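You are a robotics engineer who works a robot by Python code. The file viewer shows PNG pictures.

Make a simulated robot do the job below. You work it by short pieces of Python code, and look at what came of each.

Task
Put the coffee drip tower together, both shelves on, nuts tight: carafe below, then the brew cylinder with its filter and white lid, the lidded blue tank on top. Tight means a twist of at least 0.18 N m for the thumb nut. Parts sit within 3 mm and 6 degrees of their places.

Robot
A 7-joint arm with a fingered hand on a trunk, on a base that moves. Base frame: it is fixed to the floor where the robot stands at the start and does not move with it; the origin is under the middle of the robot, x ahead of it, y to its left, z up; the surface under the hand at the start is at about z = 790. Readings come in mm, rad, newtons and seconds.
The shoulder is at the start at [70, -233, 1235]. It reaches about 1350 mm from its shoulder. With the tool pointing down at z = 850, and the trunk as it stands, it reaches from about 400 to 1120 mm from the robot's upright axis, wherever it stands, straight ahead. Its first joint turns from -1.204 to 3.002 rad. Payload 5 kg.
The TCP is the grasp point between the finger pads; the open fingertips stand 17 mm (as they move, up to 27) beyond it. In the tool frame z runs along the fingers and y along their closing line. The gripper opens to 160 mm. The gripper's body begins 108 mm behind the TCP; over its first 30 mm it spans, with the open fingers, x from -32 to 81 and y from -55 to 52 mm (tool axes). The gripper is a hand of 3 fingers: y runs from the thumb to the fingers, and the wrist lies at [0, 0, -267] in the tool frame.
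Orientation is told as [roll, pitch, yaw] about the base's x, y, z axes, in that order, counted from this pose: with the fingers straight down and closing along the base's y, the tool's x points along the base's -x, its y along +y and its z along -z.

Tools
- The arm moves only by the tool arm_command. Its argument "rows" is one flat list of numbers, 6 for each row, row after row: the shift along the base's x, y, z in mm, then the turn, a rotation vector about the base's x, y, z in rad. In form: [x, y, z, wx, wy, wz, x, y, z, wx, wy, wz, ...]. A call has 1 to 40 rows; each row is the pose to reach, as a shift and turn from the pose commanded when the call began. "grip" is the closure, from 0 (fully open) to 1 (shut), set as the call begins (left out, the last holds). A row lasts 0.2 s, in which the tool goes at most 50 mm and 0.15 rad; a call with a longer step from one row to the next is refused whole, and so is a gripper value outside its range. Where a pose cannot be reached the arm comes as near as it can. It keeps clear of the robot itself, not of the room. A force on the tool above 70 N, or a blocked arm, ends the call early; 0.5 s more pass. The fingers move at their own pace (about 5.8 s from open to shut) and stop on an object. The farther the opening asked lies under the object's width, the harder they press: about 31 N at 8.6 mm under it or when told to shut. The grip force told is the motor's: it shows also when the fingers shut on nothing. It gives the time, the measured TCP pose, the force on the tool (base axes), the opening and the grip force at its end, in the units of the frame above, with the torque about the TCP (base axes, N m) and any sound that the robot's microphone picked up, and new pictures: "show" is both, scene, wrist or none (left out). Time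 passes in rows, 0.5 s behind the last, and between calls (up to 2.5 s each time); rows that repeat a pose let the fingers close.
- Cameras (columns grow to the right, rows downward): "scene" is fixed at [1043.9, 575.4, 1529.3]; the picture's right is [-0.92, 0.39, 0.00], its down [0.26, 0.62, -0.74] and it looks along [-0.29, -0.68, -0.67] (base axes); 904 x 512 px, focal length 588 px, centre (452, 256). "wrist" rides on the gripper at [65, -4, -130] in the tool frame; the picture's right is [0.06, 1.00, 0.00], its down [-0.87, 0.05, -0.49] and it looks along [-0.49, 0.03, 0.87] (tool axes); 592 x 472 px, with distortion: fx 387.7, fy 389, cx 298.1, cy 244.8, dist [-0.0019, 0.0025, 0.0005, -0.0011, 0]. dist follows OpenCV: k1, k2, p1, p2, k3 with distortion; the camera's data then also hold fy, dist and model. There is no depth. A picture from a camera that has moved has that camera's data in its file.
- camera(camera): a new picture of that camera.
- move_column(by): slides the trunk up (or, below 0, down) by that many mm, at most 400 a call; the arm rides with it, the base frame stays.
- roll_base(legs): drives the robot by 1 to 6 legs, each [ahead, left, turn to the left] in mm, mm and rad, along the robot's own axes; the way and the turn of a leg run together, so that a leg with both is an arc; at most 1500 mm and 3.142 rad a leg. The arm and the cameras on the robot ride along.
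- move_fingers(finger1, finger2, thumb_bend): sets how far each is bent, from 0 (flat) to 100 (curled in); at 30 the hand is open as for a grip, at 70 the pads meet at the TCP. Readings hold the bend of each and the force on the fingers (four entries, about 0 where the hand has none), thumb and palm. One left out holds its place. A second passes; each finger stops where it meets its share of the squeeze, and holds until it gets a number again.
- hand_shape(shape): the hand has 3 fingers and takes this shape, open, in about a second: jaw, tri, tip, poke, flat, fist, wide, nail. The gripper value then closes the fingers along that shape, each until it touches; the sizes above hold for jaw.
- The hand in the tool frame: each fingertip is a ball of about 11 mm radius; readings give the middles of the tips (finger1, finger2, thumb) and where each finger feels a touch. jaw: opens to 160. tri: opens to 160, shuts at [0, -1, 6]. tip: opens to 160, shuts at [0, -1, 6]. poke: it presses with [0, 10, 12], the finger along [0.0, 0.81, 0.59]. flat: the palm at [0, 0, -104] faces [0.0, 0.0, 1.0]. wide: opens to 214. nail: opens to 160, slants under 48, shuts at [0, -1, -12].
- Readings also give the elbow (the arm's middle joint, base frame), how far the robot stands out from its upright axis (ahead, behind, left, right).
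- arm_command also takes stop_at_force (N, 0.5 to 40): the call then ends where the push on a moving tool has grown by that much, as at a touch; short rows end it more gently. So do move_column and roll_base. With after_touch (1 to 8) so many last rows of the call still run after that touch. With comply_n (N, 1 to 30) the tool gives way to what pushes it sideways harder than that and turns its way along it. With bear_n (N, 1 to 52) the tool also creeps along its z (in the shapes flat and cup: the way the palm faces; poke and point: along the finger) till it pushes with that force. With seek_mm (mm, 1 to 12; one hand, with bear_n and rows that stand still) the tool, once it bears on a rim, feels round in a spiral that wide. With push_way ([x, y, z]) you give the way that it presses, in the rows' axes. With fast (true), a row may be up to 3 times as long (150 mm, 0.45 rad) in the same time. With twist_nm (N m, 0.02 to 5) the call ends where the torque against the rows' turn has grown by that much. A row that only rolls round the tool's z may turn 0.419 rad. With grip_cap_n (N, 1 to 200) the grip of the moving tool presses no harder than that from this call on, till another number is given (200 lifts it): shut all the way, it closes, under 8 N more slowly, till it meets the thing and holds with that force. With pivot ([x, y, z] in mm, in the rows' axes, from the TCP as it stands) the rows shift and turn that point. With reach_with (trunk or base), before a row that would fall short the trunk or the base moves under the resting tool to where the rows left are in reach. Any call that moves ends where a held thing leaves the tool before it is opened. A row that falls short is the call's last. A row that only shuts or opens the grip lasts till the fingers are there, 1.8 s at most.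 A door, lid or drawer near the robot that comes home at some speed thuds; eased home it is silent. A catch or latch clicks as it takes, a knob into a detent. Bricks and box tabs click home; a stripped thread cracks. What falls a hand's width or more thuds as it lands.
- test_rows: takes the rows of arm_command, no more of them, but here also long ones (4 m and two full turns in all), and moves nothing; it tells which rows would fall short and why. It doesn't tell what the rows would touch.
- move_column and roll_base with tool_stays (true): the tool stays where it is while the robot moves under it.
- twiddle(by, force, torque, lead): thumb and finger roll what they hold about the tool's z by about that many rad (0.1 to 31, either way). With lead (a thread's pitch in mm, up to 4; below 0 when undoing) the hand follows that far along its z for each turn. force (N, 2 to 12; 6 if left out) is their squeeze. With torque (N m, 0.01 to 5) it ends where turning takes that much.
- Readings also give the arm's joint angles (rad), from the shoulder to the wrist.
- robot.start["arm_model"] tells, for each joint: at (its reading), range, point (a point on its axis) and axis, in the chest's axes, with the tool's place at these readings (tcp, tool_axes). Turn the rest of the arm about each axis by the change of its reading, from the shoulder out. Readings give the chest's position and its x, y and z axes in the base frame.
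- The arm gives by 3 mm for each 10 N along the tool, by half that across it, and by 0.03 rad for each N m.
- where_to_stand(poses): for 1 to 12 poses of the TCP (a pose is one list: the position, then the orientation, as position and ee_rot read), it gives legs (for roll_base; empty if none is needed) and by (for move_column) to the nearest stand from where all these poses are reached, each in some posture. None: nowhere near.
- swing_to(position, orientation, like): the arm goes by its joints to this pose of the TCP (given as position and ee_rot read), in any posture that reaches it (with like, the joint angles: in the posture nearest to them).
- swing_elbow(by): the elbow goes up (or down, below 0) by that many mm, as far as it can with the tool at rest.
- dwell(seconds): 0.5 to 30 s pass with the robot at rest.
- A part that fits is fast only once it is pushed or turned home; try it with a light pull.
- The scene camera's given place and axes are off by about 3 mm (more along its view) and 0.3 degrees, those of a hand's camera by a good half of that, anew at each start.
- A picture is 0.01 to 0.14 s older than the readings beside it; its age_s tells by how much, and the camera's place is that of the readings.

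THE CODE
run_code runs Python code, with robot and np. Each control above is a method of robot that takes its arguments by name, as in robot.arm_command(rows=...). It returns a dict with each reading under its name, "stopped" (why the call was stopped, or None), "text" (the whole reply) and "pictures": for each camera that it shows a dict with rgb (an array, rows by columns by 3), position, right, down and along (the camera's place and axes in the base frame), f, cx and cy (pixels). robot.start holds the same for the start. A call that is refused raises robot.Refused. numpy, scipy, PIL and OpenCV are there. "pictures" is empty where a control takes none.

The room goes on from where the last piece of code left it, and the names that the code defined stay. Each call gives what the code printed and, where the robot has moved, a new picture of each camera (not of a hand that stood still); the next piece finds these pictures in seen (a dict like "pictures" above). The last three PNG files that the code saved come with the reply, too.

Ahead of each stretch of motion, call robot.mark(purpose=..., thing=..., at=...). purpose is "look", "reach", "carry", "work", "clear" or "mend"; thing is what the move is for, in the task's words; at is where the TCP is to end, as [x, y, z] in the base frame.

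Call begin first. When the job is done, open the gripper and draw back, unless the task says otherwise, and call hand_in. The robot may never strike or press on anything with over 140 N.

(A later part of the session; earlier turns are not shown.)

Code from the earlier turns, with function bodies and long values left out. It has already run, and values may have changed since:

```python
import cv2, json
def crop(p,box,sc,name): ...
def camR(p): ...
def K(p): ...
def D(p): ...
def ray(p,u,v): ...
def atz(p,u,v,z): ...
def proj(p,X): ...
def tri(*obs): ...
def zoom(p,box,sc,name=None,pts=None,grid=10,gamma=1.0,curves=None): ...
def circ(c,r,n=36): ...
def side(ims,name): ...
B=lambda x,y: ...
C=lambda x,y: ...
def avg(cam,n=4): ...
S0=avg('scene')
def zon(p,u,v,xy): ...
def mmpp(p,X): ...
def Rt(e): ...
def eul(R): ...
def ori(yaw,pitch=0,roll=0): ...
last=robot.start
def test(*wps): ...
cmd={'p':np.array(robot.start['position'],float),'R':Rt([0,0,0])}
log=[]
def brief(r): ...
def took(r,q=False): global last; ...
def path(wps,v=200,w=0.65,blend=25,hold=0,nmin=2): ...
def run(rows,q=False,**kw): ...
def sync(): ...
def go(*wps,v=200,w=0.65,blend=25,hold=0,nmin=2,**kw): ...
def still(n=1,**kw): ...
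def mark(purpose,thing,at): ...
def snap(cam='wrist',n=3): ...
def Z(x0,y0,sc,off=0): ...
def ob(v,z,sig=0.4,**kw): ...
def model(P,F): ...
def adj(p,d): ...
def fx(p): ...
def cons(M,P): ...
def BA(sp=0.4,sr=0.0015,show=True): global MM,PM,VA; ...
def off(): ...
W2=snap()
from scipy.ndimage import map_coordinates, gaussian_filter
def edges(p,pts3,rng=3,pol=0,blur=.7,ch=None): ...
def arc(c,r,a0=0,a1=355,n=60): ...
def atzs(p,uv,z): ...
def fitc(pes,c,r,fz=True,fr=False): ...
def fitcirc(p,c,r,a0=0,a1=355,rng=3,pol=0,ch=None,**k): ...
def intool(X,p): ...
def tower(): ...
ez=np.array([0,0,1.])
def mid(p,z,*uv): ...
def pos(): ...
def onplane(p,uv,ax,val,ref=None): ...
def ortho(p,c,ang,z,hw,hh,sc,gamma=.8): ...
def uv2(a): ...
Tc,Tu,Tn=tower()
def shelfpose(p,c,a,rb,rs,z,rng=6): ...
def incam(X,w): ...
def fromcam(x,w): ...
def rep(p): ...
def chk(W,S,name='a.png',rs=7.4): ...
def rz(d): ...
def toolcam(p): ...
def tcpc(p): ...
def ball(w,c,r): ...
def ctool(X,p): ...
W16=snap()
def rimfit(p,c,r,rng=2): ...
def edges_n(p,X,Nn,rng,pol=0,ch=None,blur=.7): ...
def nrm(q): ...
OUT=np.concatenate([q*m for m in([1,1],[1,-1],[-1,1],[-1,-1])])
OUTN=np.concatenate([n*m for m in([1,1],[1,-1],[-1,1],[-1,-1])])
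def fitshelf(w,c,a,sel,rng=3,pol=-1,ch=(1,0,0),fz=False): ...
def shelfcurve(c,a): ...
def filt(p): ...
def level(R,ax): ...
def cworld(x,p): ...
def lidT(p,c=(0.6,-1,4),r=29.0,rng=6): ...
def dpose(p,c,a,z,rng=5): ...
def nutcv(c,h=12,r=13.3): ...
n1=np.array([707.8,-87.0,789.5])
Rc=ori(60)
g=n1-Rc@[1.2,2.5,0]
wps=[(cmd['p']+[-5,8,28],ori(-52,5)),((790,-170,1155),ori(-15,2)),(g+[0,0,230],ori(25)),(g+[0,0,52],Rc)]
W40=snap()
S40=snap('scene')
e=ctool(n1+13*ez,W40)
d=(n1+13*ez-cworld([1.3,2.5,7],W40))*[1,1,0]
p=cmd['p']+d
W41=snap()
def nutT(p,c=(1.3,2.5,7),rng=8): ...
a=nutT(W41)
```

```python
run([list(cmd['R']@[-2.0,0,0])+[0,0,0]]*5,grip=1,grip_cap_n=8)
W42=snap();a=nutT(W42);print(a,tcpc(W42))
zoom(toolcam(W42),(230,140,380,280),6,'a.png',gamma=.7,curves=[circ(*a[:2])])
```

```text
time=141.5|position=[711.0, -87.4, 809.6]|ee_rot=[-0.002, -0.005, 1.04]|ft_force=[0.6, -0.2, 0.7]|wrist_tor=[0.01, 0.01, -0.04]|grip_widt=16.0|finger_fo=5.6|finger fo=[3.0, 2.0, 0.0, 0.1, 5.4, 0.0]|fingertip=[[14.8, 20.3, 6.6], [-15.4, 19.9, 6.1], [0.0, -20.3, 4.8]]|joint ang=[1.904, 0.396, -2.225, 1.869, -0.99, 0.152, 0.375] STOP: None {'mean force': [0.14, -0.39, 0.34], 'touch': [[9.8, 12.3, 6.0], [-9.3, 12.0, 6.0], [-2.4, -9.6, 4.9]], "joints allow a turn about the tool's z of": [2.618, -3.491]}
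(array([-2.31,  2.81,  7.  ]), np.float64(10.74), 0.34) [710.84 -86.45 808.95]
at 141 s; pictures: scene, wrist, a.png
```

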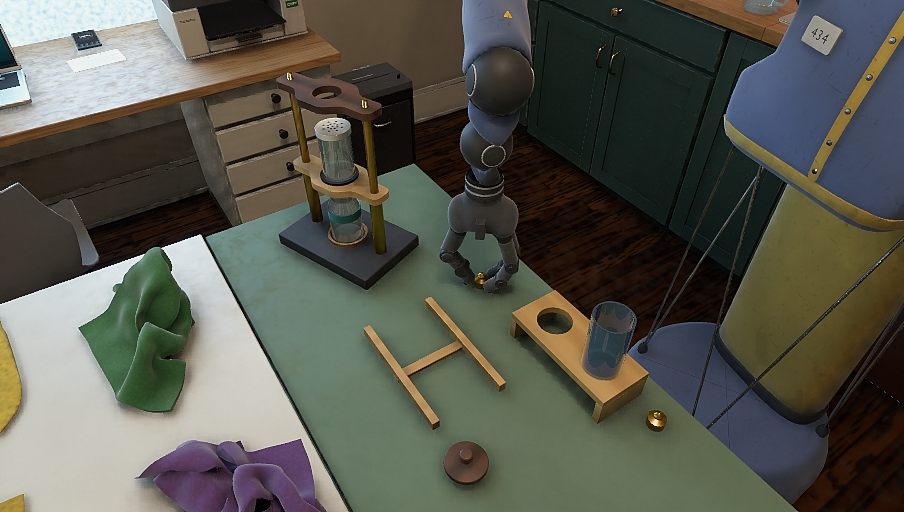

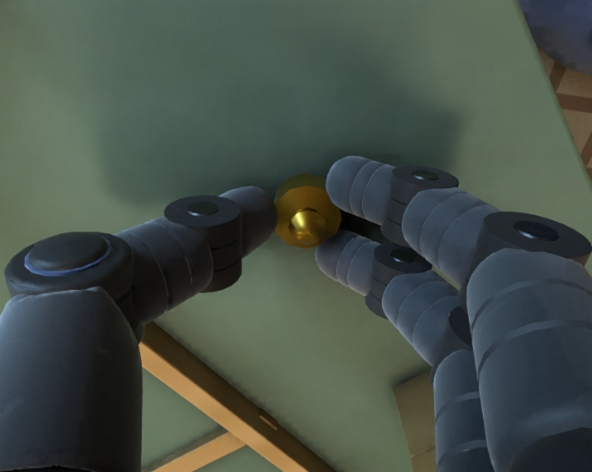

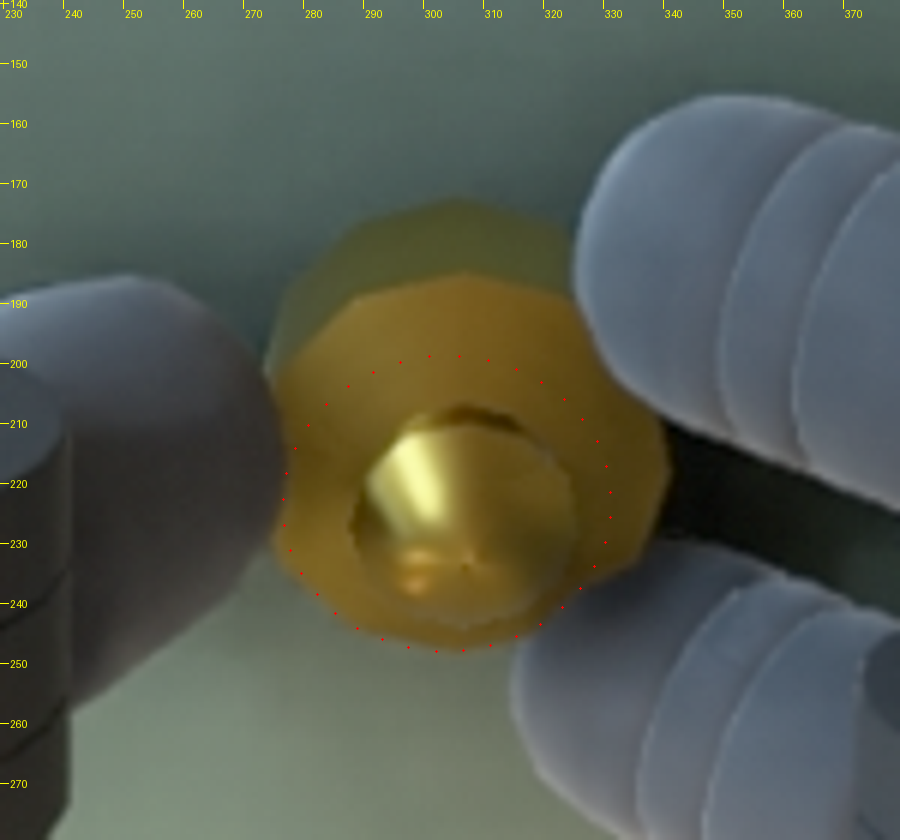

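```python
nT=np.array([0.5,3.7,7.]);pB=MM['topB']+0.8*Tn;pA=MM['topA']+0.8*Tn
Rg=ori(180);pg=(pB-Rg@nT)*[1,1,0]
wps=[(cmd['p']+45*ez,ori(60)),((735,-230,1110),ori(105)),((820,-330,1172),ori(140)),(pg+1172*ez,Rg),(pg+1142*ez,Rg)]
t=test(*wps);print(t)
if t.startswith('every'):
    mark('carry','thumb nut',pg+1130*ez)
    go(*wps,v=150,w=.6,blend=15,hold=2,grip_cap_n=11)
    W43=snap();S43=snap('scene');print(tcpc(W43))
    side([zoom(W42,(250,160,360,260),4,gamma=.7,grid=20),zoom(W43,(250,140,360,260),4,gamma=.7,grid=20),zoom(S43,(255,25,325,110),8,gamma=.7)],'a.png')
```

```text
every row is in reach
fingertips at the last pose, as now bent (base frame): [[949.0, -365.0, 1134.0], [919.0, -365.0, 1135.0], [933.0, -325.0, 1136.0]]
time=147.2|position=[934.0, -346.8, 1142.0]|ee_rot=[-0.004, 0.003, -3.138]|ft_force=[0.4, 0.4, -1.7]|wrist_tor=[0.01, 0.0, -0.01]|grip_widt=16.2|finger_fo=10.5|finger fo=[5.4, 4.5, 0.1, 0.1, 9.9, 0.0]|fingertip=[[14.9, 20.2, 6.7], [-15.1, 18.9, 5.6], [-0.6, -19.1, 5.1]]|joint ang=[2.239, 0.377, -2.515, 1.171, -1.22, 0.815, -2.505] STOP: None {'mean force': [0.22, -0.01, -0.61], 'touch': [[9.6, 13.0, 6.2], [-9.1, 12.6, 6.3], [-2.9, -10.4, 4.5]], "joints allow a turn about the tool's z of": [5.585, -0.524]}
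[ 933.23 -347.17 1142.17]
at 147 s; pictures: scene, wrist, a.png
```

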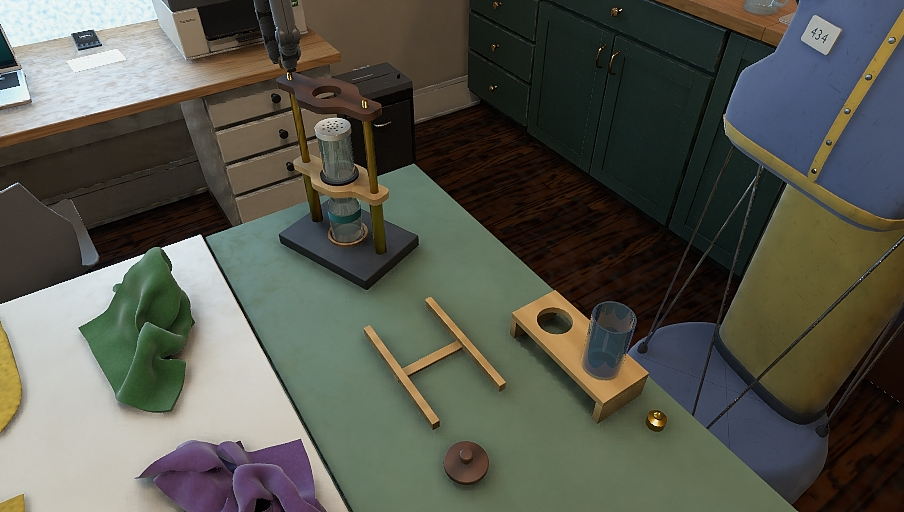

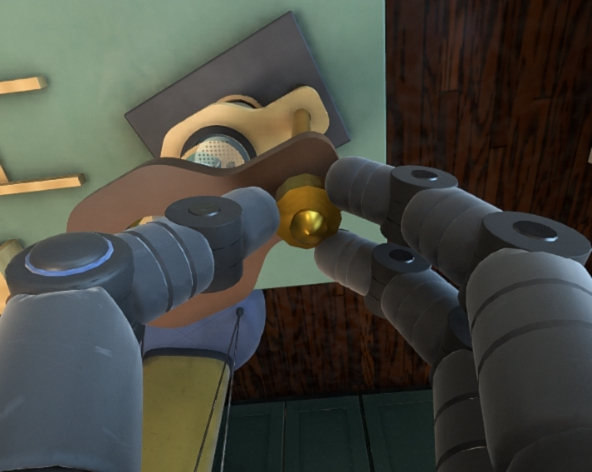

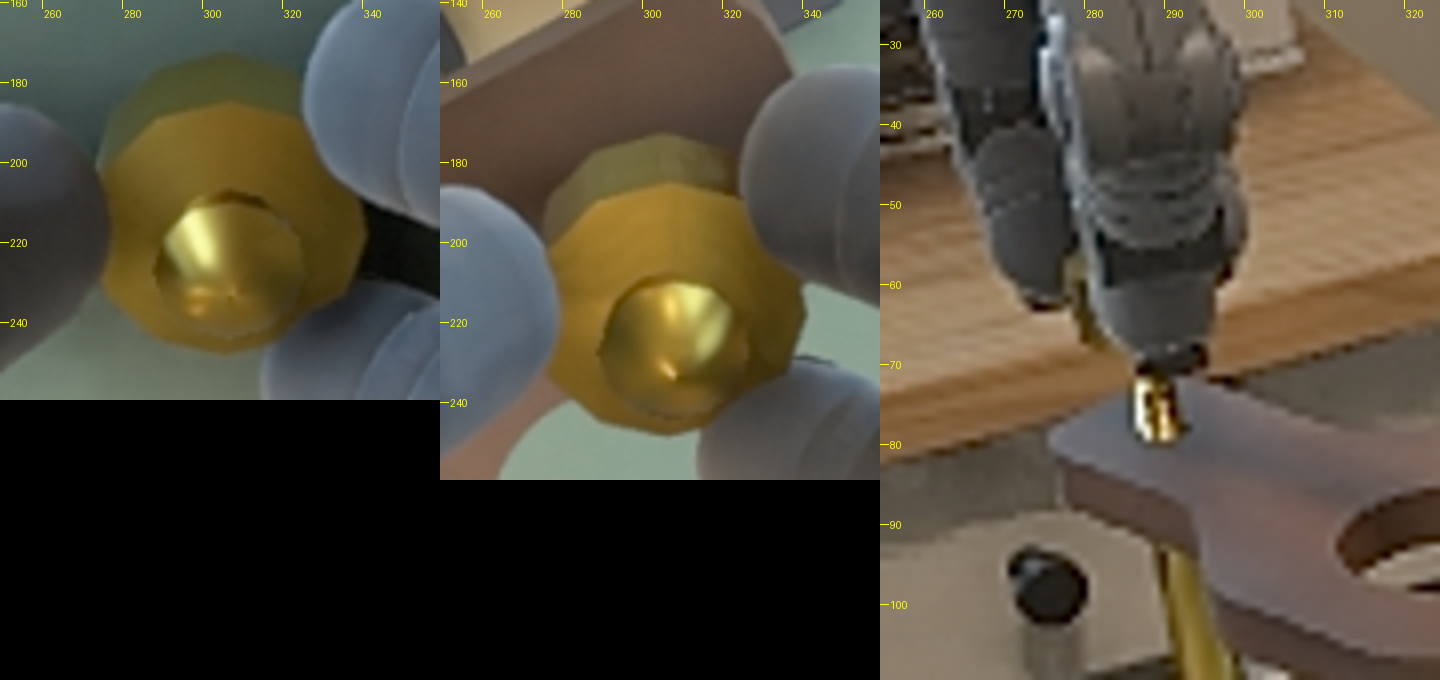

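```python
def brownsel(w,c,a):
    u,n=uv2(a);B=np.array([u,n]);ok=np.ones(len(OUT),bool);img=gaussian_filter(w['rgb'].astype(float),(1,1,0))
    def colr(k):
        q=proj(w,np.array(c)+(OUT+k*OUTN)@B);return np.stack([map_coordinates(img[...,i],[q[:,1],q[:,0]],order=1) for i in range(3)],1)
    i=colr(-4);return (i[:,0]>i[:,1]*1.12)&(i[:,0]>i[:,2]*1.05)&(i[:,2]>i[:,0]*.45)
w=fx(W43);US=np.array([892.6,-280.7,1101.])
sl=brownsel(w,US,PM['yaw']);print(sl.sum());sh=fitshelf(w,US,PM['yaw'],sl,pol=-1,ch=(1,-.9,0));print(sh)
u_,n_=uv2(sh[1]);st=sh[0]+80*u_;nT=np.array([0.5,3.9,7.]);nw=cworld(nT+[0,0,12.5],W43);print(st,nw,st-nw)
zoom(w,(55,110,355,340),4.5,'a.png',gamma=.7,grid=20,curves=[(sh[0]+OUT[sl]@np.array([u_,n_]))[::2]])
```

```text
262
(array([ 891.53, -281.58, 1100.72]), np.float64(-58.29215212170138), np.float64(0.10394327421997084))
[ 933.58 -349.64 1100.72] [ 933.77 -351.02 1122.66] [ -0.19   1.38 -21.94]
at 147 s; pictures: a.png
```

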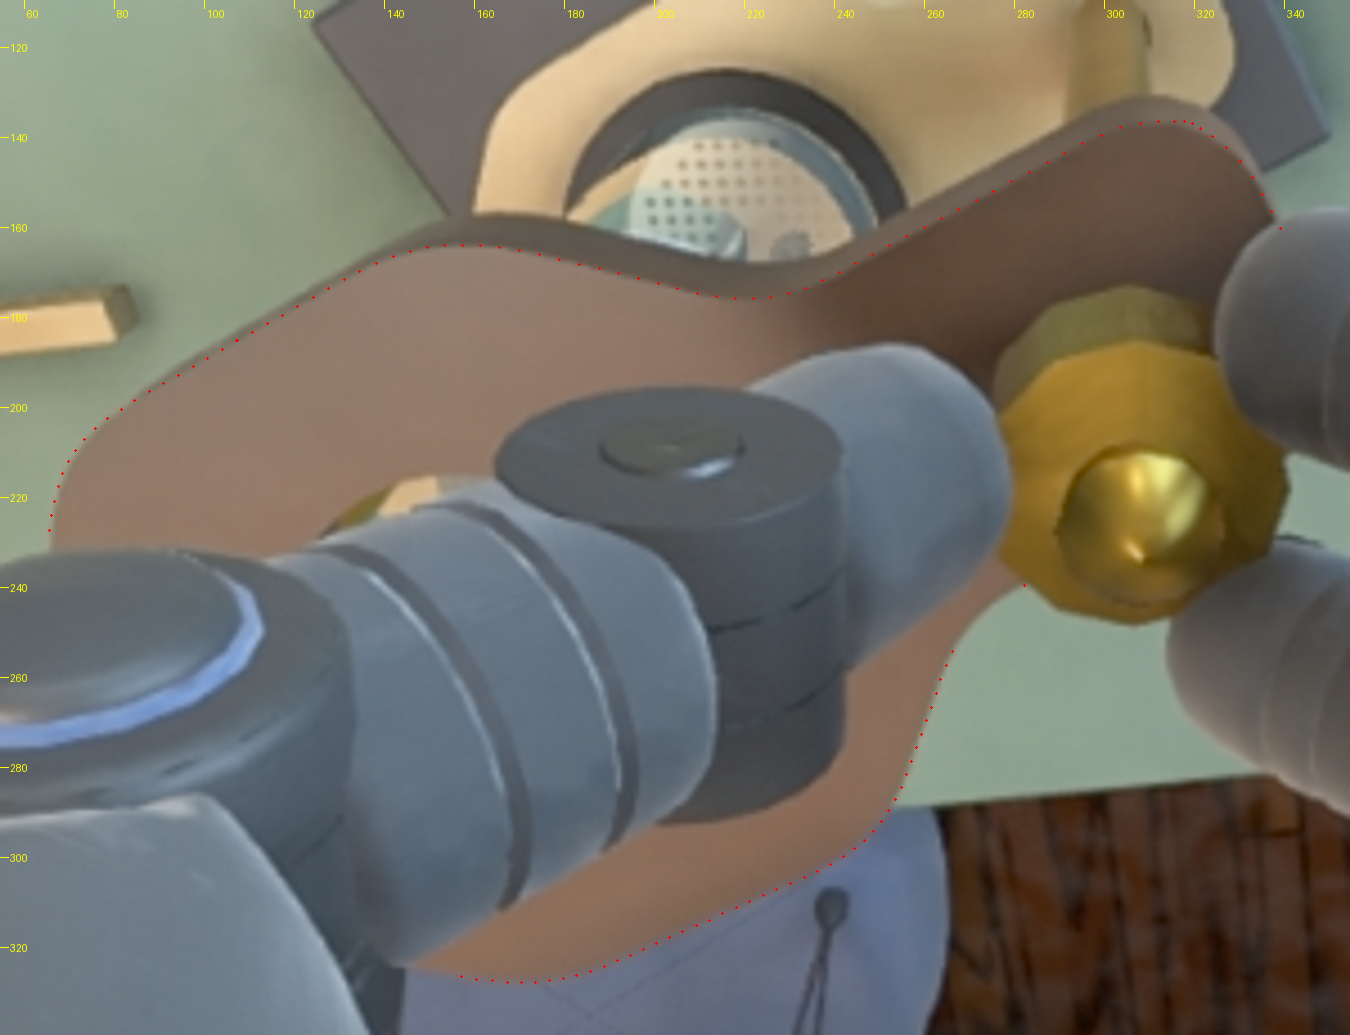

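```python
def nutrel(p,sgn=1,nT=nT,show=None):
    w=fx(p);sl=brownsel(w,US,PM['yaw']);sh=fitshelf(w,US,PM['yaw'],sl,pol=-1,ch=(1,-.9,0))
    sl=brownsel(w,sh[0],sh[1]);sh=fitshelf(w,sh[0],sh[1],sl,pol=-1,ch=(1,-.9,0),rng=1.5)
    u_,n_=uv2(sh[1]);st=sh[0]+sgn*80*u_+0.35*n_;nw=cworld(np.array(nT)+[0,0,12.5],p)
    print('shelf',sh,sl.sum(),'stud-nut',st-nw,'stud in tool',ctool([st[0],st[1],nw[2]+12.5],p))
    if show: zoom(w,(150,90,450,340),4,show,gamma=.7,grid=20,curves=[(sh[0]+OUT[sl]@np.array([u_,n_]))[::2]])
    return st-nw
p=cmd['p']+[0.15,1.4,0]
go((p-2*ez,None),(p-22*ez,None),v=9,blend=.7,stop_at_force=3)
W44=snap();print(tcpc(W44));nutrel(W44,show='a.png')
```

```text
time=150.2|position=[935.5, -346.4, 1124.4]|ee_rot=[-0.004, 0.005, -3.14]|ft_force=[0.4, 1.0, 1.2]|wrist_tor=[0.04, -0.01, 0.0]|grip_widt=14.8|finger_fo=10.9|finger fo=[6.7, 4.4, 0.1, 0.0, 10.6, 0.0]|fingertip=[[14.3, 19.1, 5.1], [-15.1, 18.9, 5.6], [-0.6, -19.1, 5.1]]|joint ang=[2.222, 0.387, -2.505, 1.189, -1.203, 0.789, -2.484] STOP: stopped in row 12: the force on the tool changed by as much as was asked; the commanded pose now lies on the row's line, as far along as the tool got {'touch': [[9.5, 12.3, 5.6], [-8.3, 11.4, 5.7], [-2.1, -9.3, 5.1]], "joints allow a turn about the tool's z of": [5.585, -0.524], 'stopped in row 12': "the force on the tool changed by as much as was asked; the commanded pose now lies on the row's line, as far along as the tool got"}
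[ 933.43 -344.66 1123.36]
shelf (array([ 891.51, -279.87, 1099.84]), np.float64(-57.969894479090655), np.float64(0.09924633552150827)) 239 stud-nut [ 0.24  0.97 -4.01] stud in tool [0.78 2.88 7.01]
at 150 s; pictures: scene, wrist, a.png
```

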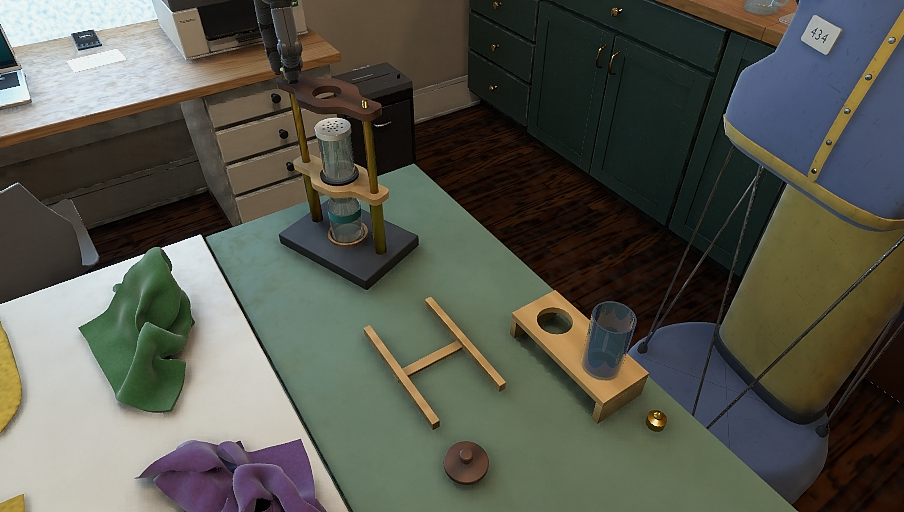

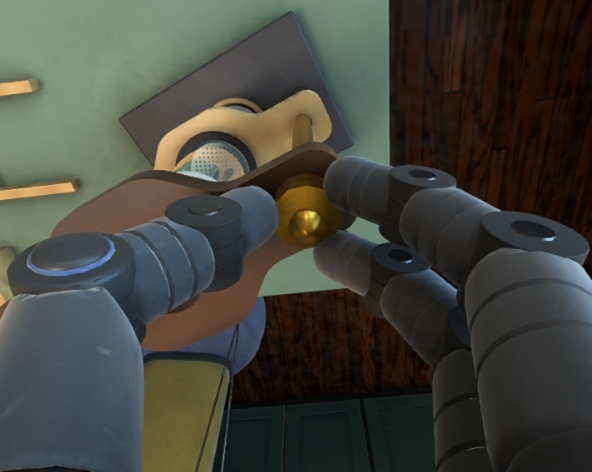

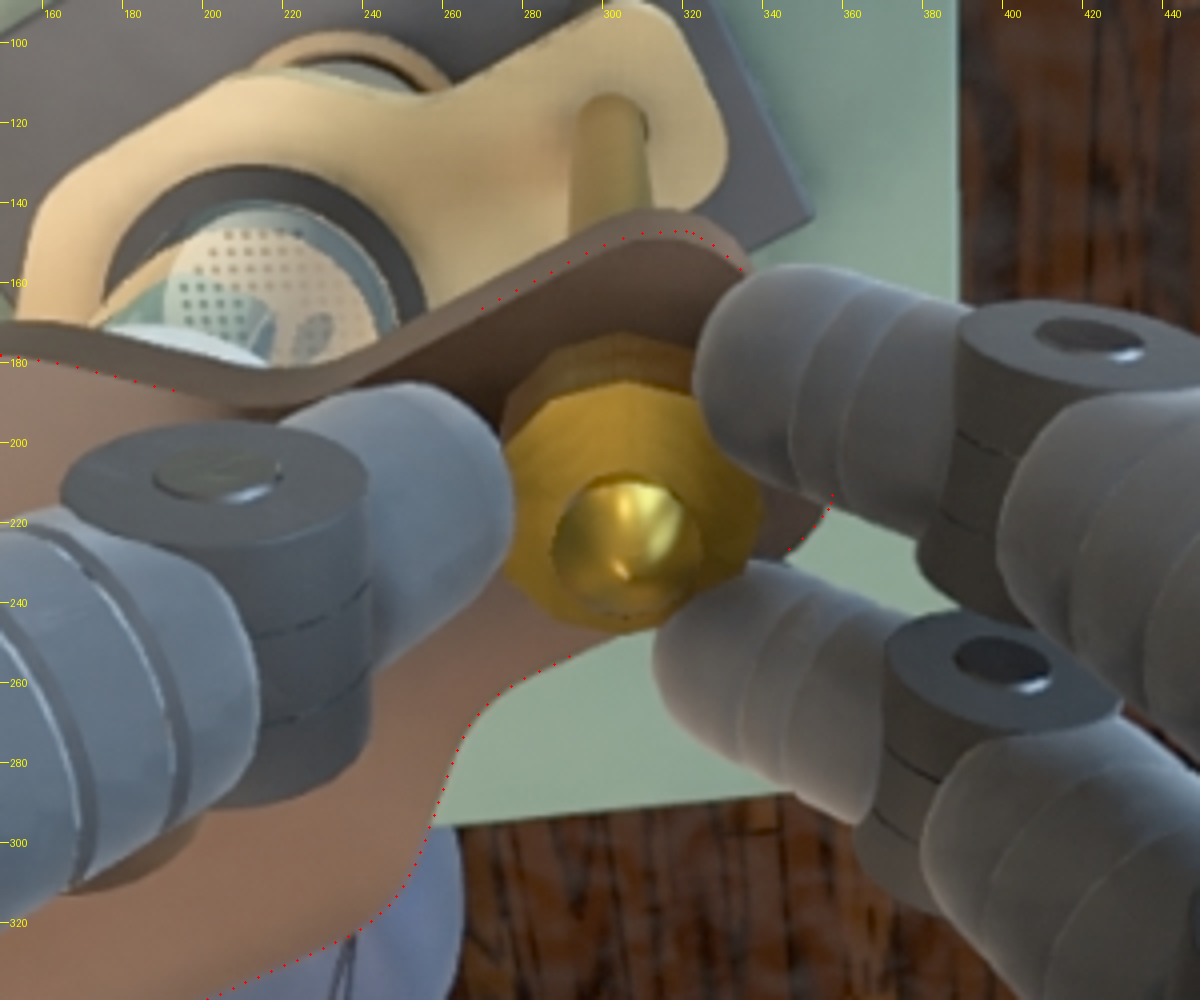

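```python
mark('work','thumb nut',pB*[1,1,0]+1120*ez)
def turn(ang,step,dz=0,piv=(0,3.2,0),**kw):
    n=int(np.ceil(abs(ang)/step));rows=np.array([[0,0,dz*i/n,0,0,-ang*i/n] for i in range(1,n+1)])
    pv=cmd['R']@np.array(piv);j0=last['joint angles'][6]
    r=took(robot.arm_command(rows=[round(float(x),5) for x in rows.ravel()],pivot=[float(x) for x in pv],**kw));sync()
    print('turned',r['joint angles'][6]-j0);return r
turn(5.3,0.14,bear_n=2.5,twist_nm=0.2)
W45=snap();print(tcpc(W45));nutrel(W45,show='a.png')
```

```text
time=158.2|position=[931.6, -346.2, 1122.7]|ee_rot=[-0.001, 0.004, -2.155]|ft_force=[2.6, 2.5, 2.8]|wrist_tor=[-0.01, -0.02, 0.06]|grip_widt=15.9|finger_fo=11.0|finger fo=[8.2, 4.5, 0.0, 0.0, 10.1, 0.0]|fingertip=[[14.3, 19.1, 5.1], [-15.1, 18.9, 5.6], [-0.6, -19.1, 5.1]]|joint ang=[2.098, 0.473, -2.189, 1.11, -1.482, 0.576, 2.67] STOP: None {'touch': [[11.3, 12.1, 5.8], [-10.2, 11.4, 5.6], [-0.8, -10.1, 5.6]], "joints allow a turn about the tool's z of": [0.175, -5.76]}
turned 5.154
[ 932.15 -348.35 1123.29]
shelf (array([ 892.18, -281.55, 1100.64]), np.float64(-58.23798013064124), np.float64(0.05230988544445724)) 198 stud-nut [-1.09  0.6  -3.14] stud in tool [0.46 2.63 7.  ]
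at 158 s; pictures: scene, wrist, a.png
```

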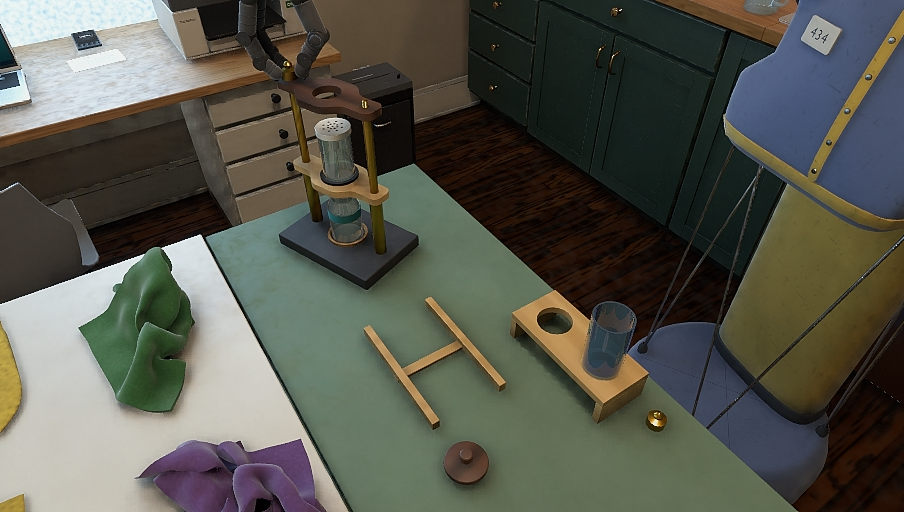

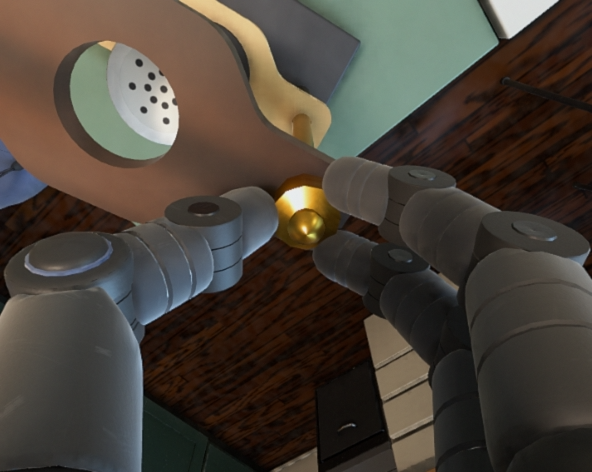

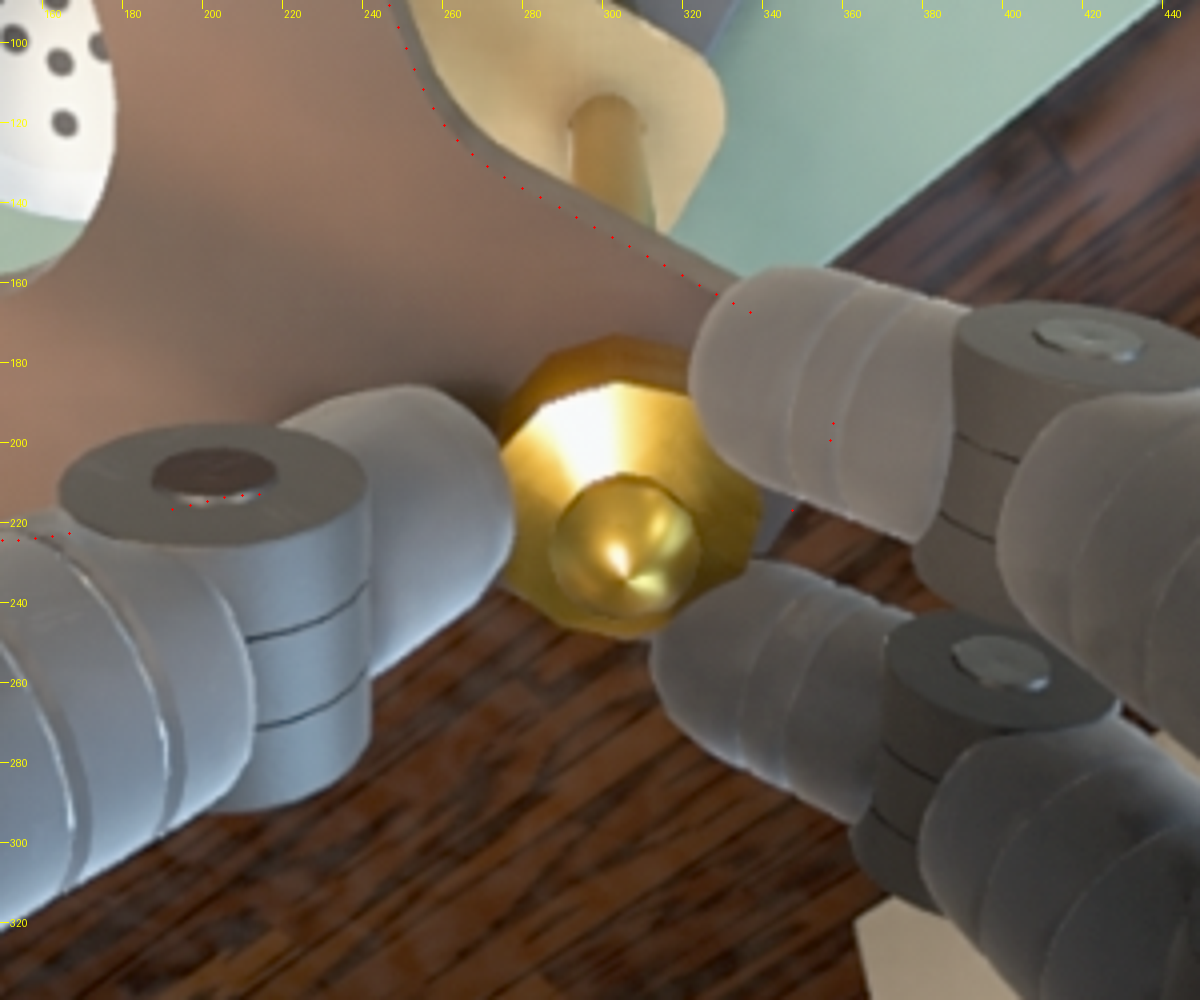

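```python
def rewind(ang,piv=(0,3.0,0)):
    n=int(np.ceil(ang/0.4));ax=cmd['R']@[0,0,-1.];pv=[float(x) for x in cmd['R']@np.array(piv)]
    rows=np.array([[0]*6]*4+[[0,0,0,0,0,ang*i/n] for i in range(1,n+1)],float)
    try: r=robot.arm_command(rows=[round(float(x),5) for x in rows.ravel()],pivot=pv,grip=0.79)
    except robot.Refused as e:
        print('refused',e);return None
    took(r);sync();return r
if rewind(5.3):
    W46=snap();print(tcpc(W46));nutrel(W46,show='a.png');print(nutT(W46))
```

```text
time=163.6|position=[934.7, -346.0, 1123.2]|ee_rot=[-0.003, 0.001, -3.14]|ft_force=[-0.2, 0.6, -0.3]|wrist_tor=[-0.01, 0.0, -0.02]|grip_widt=32.7|finger_fo=0.0|finger fo=[0.0, 0.0, 0.0, 0.0, 0.0, 0.0]|fingertip=[[14.4, 26.5, 6.4], [-14.8, 27.1, 5.6], [1.1, -29.4, 5.3]]|joint ang=[2.244, 0.365, -2.573, 1.204, -1.129, 0.834, -2.445] STOP: None {"joints allow a turn about the tool's z of": [5.585, -0.524]}
[ 934.15 -346.22 1124.86]
shelf (array([ 891.7 , -281.1 , 1102.06]), np.float64(-58.01215689196722), np.float64(0.10722897790619203)) 282 stud-nut [-0.32  1.29 -3.29] stud in tool [0.2  2.57 7.  ]
(array([0.02, 2.8 , 7.  ]), np.float64(13.3), 0.3)
at 164 s; pictures: scene, wrist, a.png
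```

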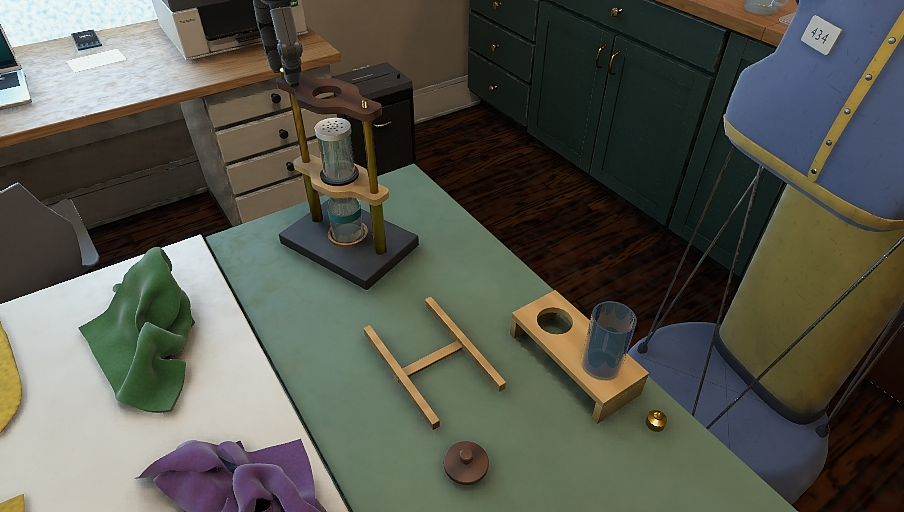

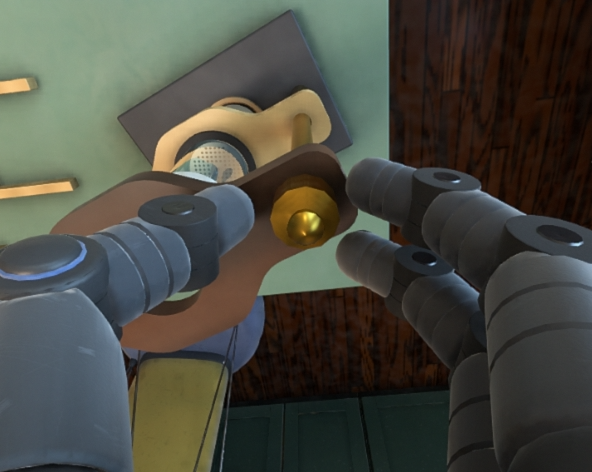

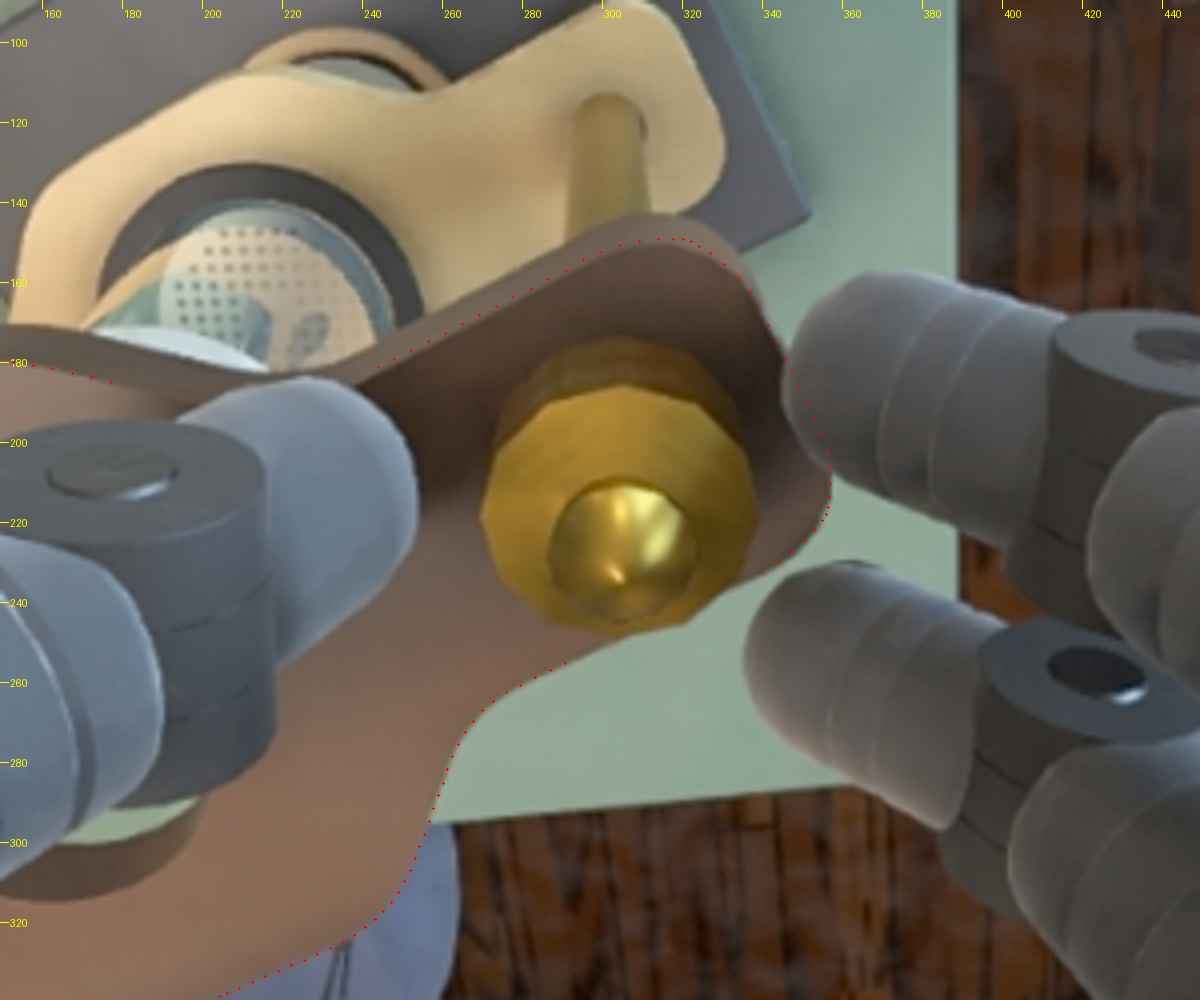

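```python
still(1,grip=1,grip_cap_n=12,q=True)
turn(5.1,0.25,piv=(0,2.8,0),bear_n=2.5,twist_nm=0.2)
W47=snap();print(tcpc(W47));nutrel(W47)
```

```text
time=169.8|position=[931.3, -347.5, 1121.3]|ee_rot=[0.001, 0.004, -1.961]|ft_force=[-1.8, 1.7, 0.7]|wrist_tor=[0.01, -0.01, 0.07]|grip_widt=16.3|finger_fo=12.0|finger fo=[7.3, 5.5, 0.1, 0.0, 13.4, 0.1]|fingertip=[[15.4, 18.6, 5.8], [-14.6, 18.1, 6.9], [-0.8, -19.3, 5.4]]|joint ang=[2.096, 0.476, -2.182, 1.114, -1.482, 0.569, 2.475] STOP: None {'touch': [[9.6, 13.8, 5.8], [-8.0, 12.5, 6.0], [0.8, -9.7, 4.7]], "joints allow a turn about the tool's z of": [0.524, -5.585]}
turned 4.918
[ 932.22 -347.08 1122.08]
shelf (array([ 892.9 , -279.64, 1100.69]), np.float64(-57.99890457949004), np.float64(0.056876903527443345)) 207 stud-nut [-0.43  0.74 -1.88] stud in tool [1.06 3.21 7.  ]
at 170 s; pictures: scene, wrist
```

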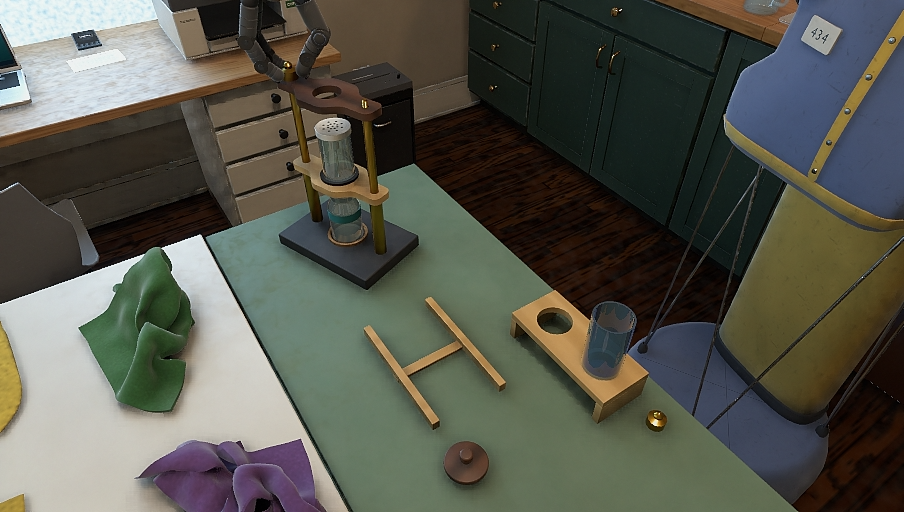

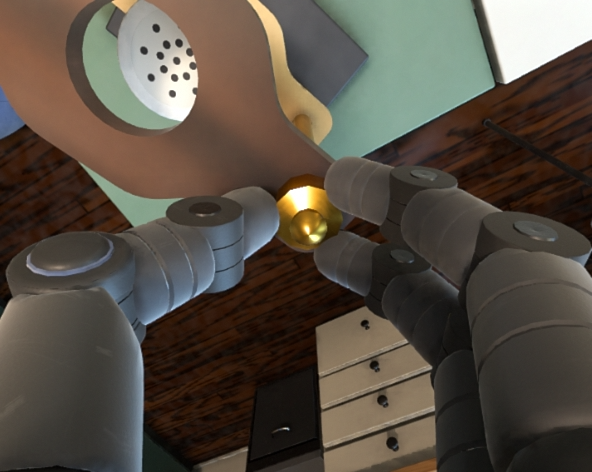

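```python
S47=snap('scene')
rewind(5.1)
def gap(p,sgn=1):
    w=fx(p);sl=brownsel(w,US,PM['yaw']);sh=fitshelf(w,US,PM['yaw'],sl,pol=-1,ch=(1,-.9,0))
    sl=brownsel(w,sh[0],sh[1]);sh=fitshelf(w,sh[0],sh[1],sl,pol=-1,ch=(1,-.9,0),rng=1.5)
    u_,n_=uv2(sh[1]);st=sh[0]+sgn*80*u_+0.35*n_;a=nutT(p);uv=proj(toolcam(p),a[0])[0]
    print('nut',a,'stud in tool',ctool(st,p),'rim over shelf',(zon(w,*uv,st)-st))
W48=snap();gap(W46);gap(W48)
side([zoom(W46,(250,135,365,260),4.3,gamma=.7,grid=20),zoom(W48,(250,135,365,260),4.3,gamma=.7,grid=20),zoom(S47,(270,50,305,95),11,gamma=.7)],'a.png')
```

```text
time=174.7|position=[934.6, -346.2, 1120.6]|ee_rot=[-0.007, 0.001, -3.132]|ft_force=[0.7, 0.4, 0.2]|wrist_tor=[0.04, 0.0, -0.05]|grip_widt=35.1|finger_fo=0.1|finger fo=[0.1, 0.0, 0.0, 0.1, 0.1, 0.0]|fingertip=[[15.5, 26.7, 6.0], [-15.3, 28.9, 7.0], [0.3, -29.1, 3.7]]|joint ang=[2.244, 0.365, -2.58, 1.208, -1.115, 0.836, -2.438] STOP: None {"joints allow a turn about the tool's z of": [5.585, -0.524]}
nut (array([0.02, 2.8 , 7.  ]), np.float64(13.3), 0.3) stud in tool [ 0.18  2.62 22.79] rim over shelf [ 0.02 -0.22 16.23]
nut (array([-0.29,  3.2 ,  7.  ]), np.float64(13.42), 0.26) stud in tool [ 0.93  2.8  20.2 ] rim over shelf [ 0.04 -0.35 15.85]
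at 175 s; pictures: scene, wrist, a.png
```

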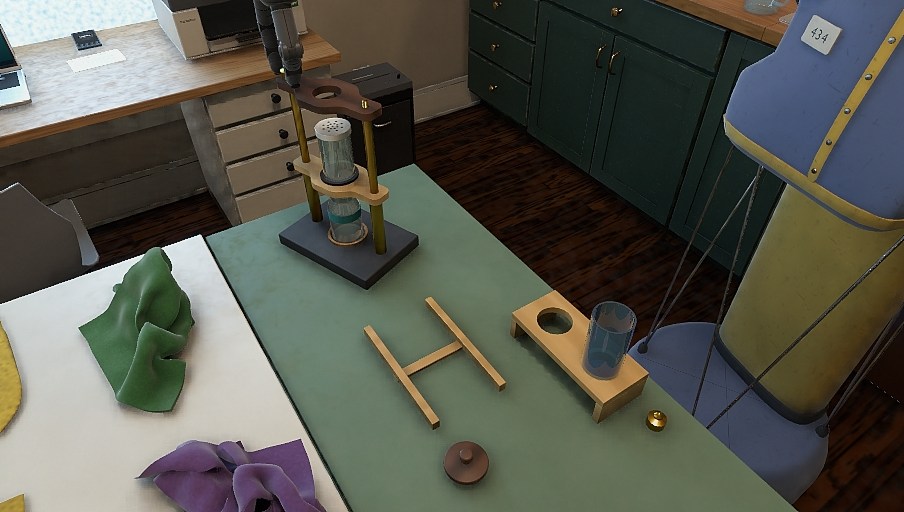

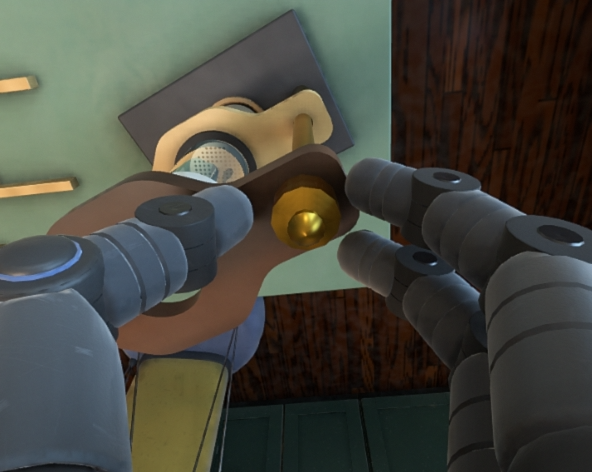

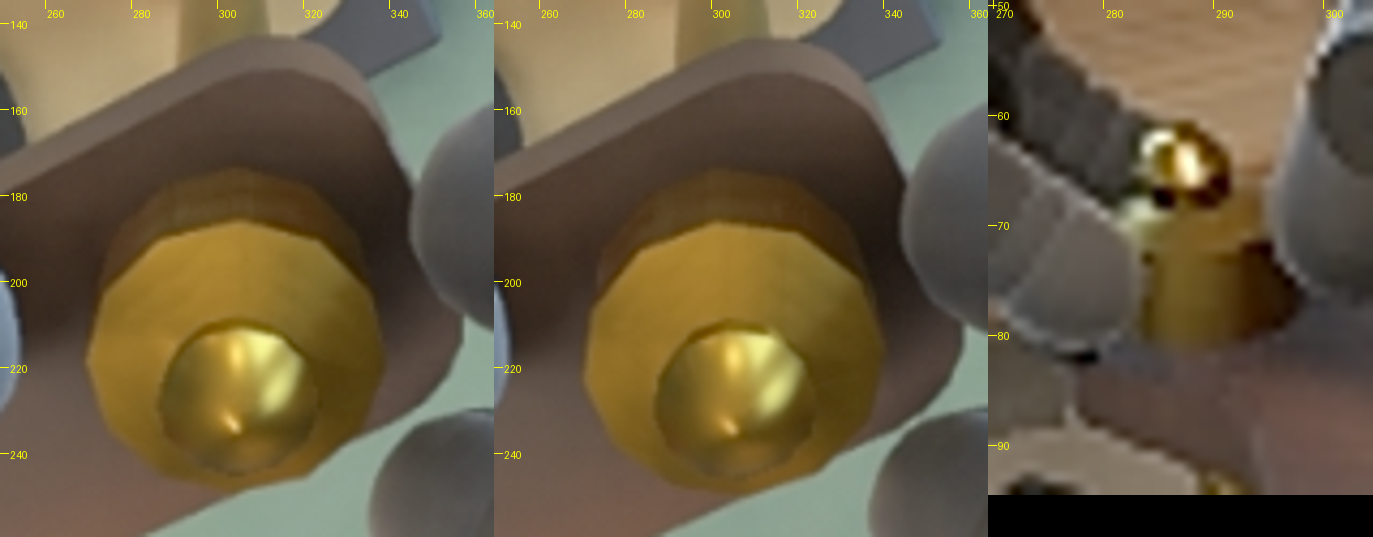

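```python
still(1,grip=1,grip_cap_n=12,q=True)
turn(5.1,0.25,piv=(0,2.8,0),twist_nm=0.2)
W49=snap();S49=snap('scene');print(tcpc(W49));nutrel(W49)
side([zoom(S47,(270,50,305,95),14,gamma=.7),zoom(S49,(270,50,305,95),14,gamma=.7)],'a.png')
```

```text
time=180.9|position=[932.0, -352.9, 1121.3]|ee_rot=[-0.004, -0.005, -1.659]|ft_force=[0.7, -7.5, 0.4]|wrist_tor=[-0.05, -0.03, -0.08]|grip_widt=14.3|finger_fo=12.2|finger fo=[8.3, 4.6, 0.0, 0.1, 9.6, 0.1]|fingertip=[[14.7, 22.6, 6.5], [-15.2, 10.0, 3.6], [-0.2, -17.5, 3.7]]|joint ang=[2.15, 0.442, -2.327, 1.14, -1.384, 0.665, 2.215] STOP: stopped in row 21: the torque grew by the amount asked; the commanded pose is now the measured one {'touch': [[12.9, 15.0, 8.5], [-7.8, 7.5, 4.3], [2.8, -9.7, 5.3]], "joints allow a turn about the tool's z of": [0.698, -5.236], 'stopped in row 21': 'the torque grew by the amount asked; the commanded pose is now the measured one'}
turned 4.65
[ 932.02 -353.65 1121.21]
shelf (array([ 893.89, -279.6 , 1101.73]), np.float64(-57.5603452001438), np.float64(0.06762902645162956)) 193 stud-nut [1.2  6.63 0.03] stud in tool [7.17 4.47 6.97]
at 181 s; pictures: scene, wrist, a.png
```

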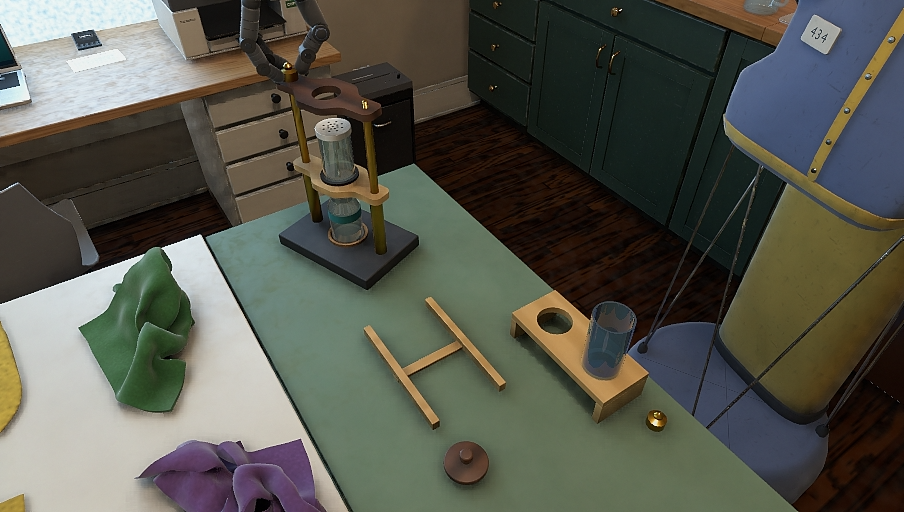

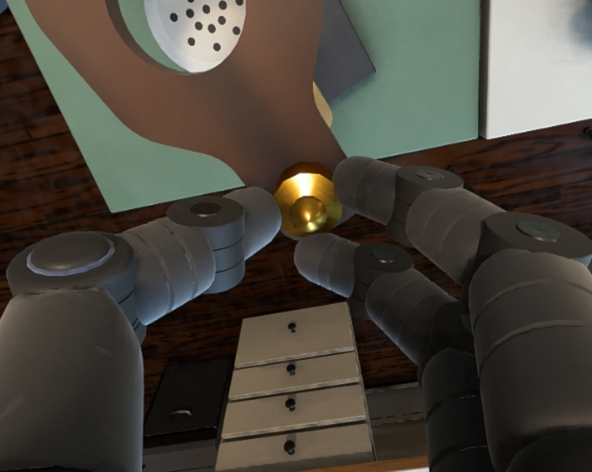

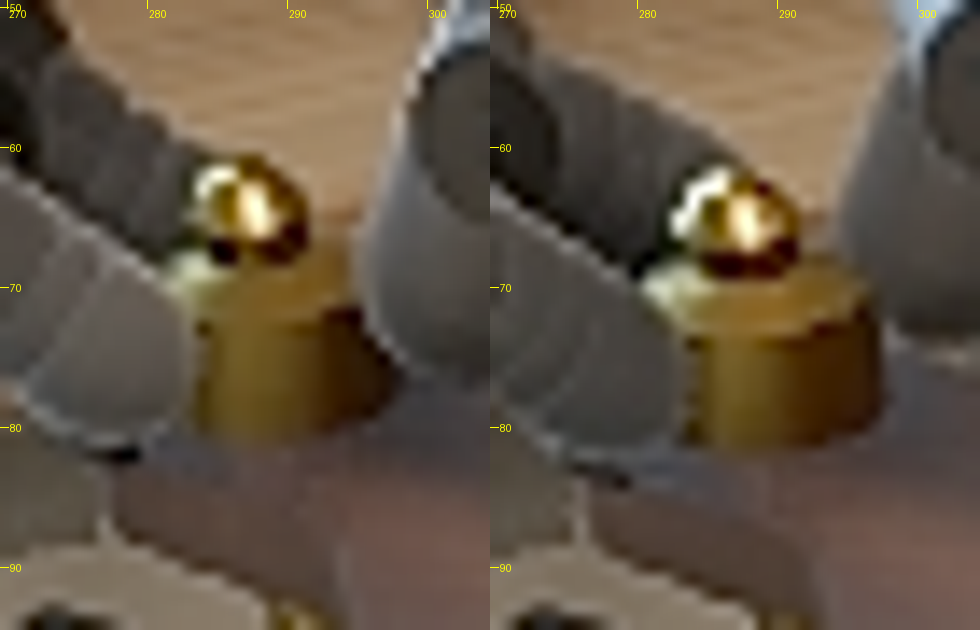

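```python
def shift(a,b,box):
    f=lambda p:cv2.cvtColor(p['rgb'],cv2.COLOR_RGB2GRAY).astype('f4')[box[1]:box[3],box[0]:box[2]]
    M=np.eye(2,3,dtype='f4');cc,M=cv2.findTransformECC(f(a),f(b),M,cv2.MOTION_TRANSLATION,(3,100,1e-5),None,1);return M[:,2],round(cc,3)
def towerchk(S):
    for n,b in(('c3',(270,225,295,252)),('c2',(352,268,380,296)),('c1',(402,226,426,252)),('postA',(358,130,384,175))): print(n,*shift(S40,S,b))
towerchk(S47);towerchk(S49)
side([zoom(S47,(270,50,425,295),4,gamma=.7,grid=20),zoom(S49,(270,50,425,295),4,gamma=.7,grid=20)],'a.png')
for l in log[-8:]:print(l['time'],l['position'],l['chest position'],l['elbow'])
```

```text
c3 [ 0.02 -0.02] 0.999
c2 [-0.03 -0.02] 0.999
c1 [-0.01 -0.01] 0.997
postA [0.06 0.01] 0.992
c3 [0.04 0.37] 0.969
c2 [0.39 0.12] 0.977
c1 [0.21 0.02] 0.988
postA [0.28 0.15] 0.975
150.2 [935.5, -346.4, 1124.4] [-9.1, -3.4, 1237.5] [508.9, -424.2, 1534.5]
158.2 [931.6, -346.2, 1122.7] [-8.9, -3.2, 1237.5] [526.1, -459.4, 1476.2]
163.6 [934.7, -346.0, 1123.2] [-8.9, -2.8, 1237.2] [508.9, -414.7, 1540.2]
165.1 [934.3, -345.5, 1123.1] [-8.9, -3.0, 1237.2] [508.9, -414.7, 1540.2]
169.8 [931.3, -347.5, 1121.3] [-10.7, -4.2, 1236.6] [524.8, -465.9, 1474.3]
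174.7 [934.6, -346.2, 1120.6] [-10.4, -4.1, 1236.9] [504.7, -413.2, 1542.2]
176.2 [934.1, -346.8, 1121.1] [-10.3, -4.3, 1237.0] [504.7, -413.2, 1542.2]
180.9 [932.0, -352.9, 1121.3] [-10.3, -5.5, 1237.9] [520.9, -448.5, 1496.2]
at 181 s; pictures: a.png
```

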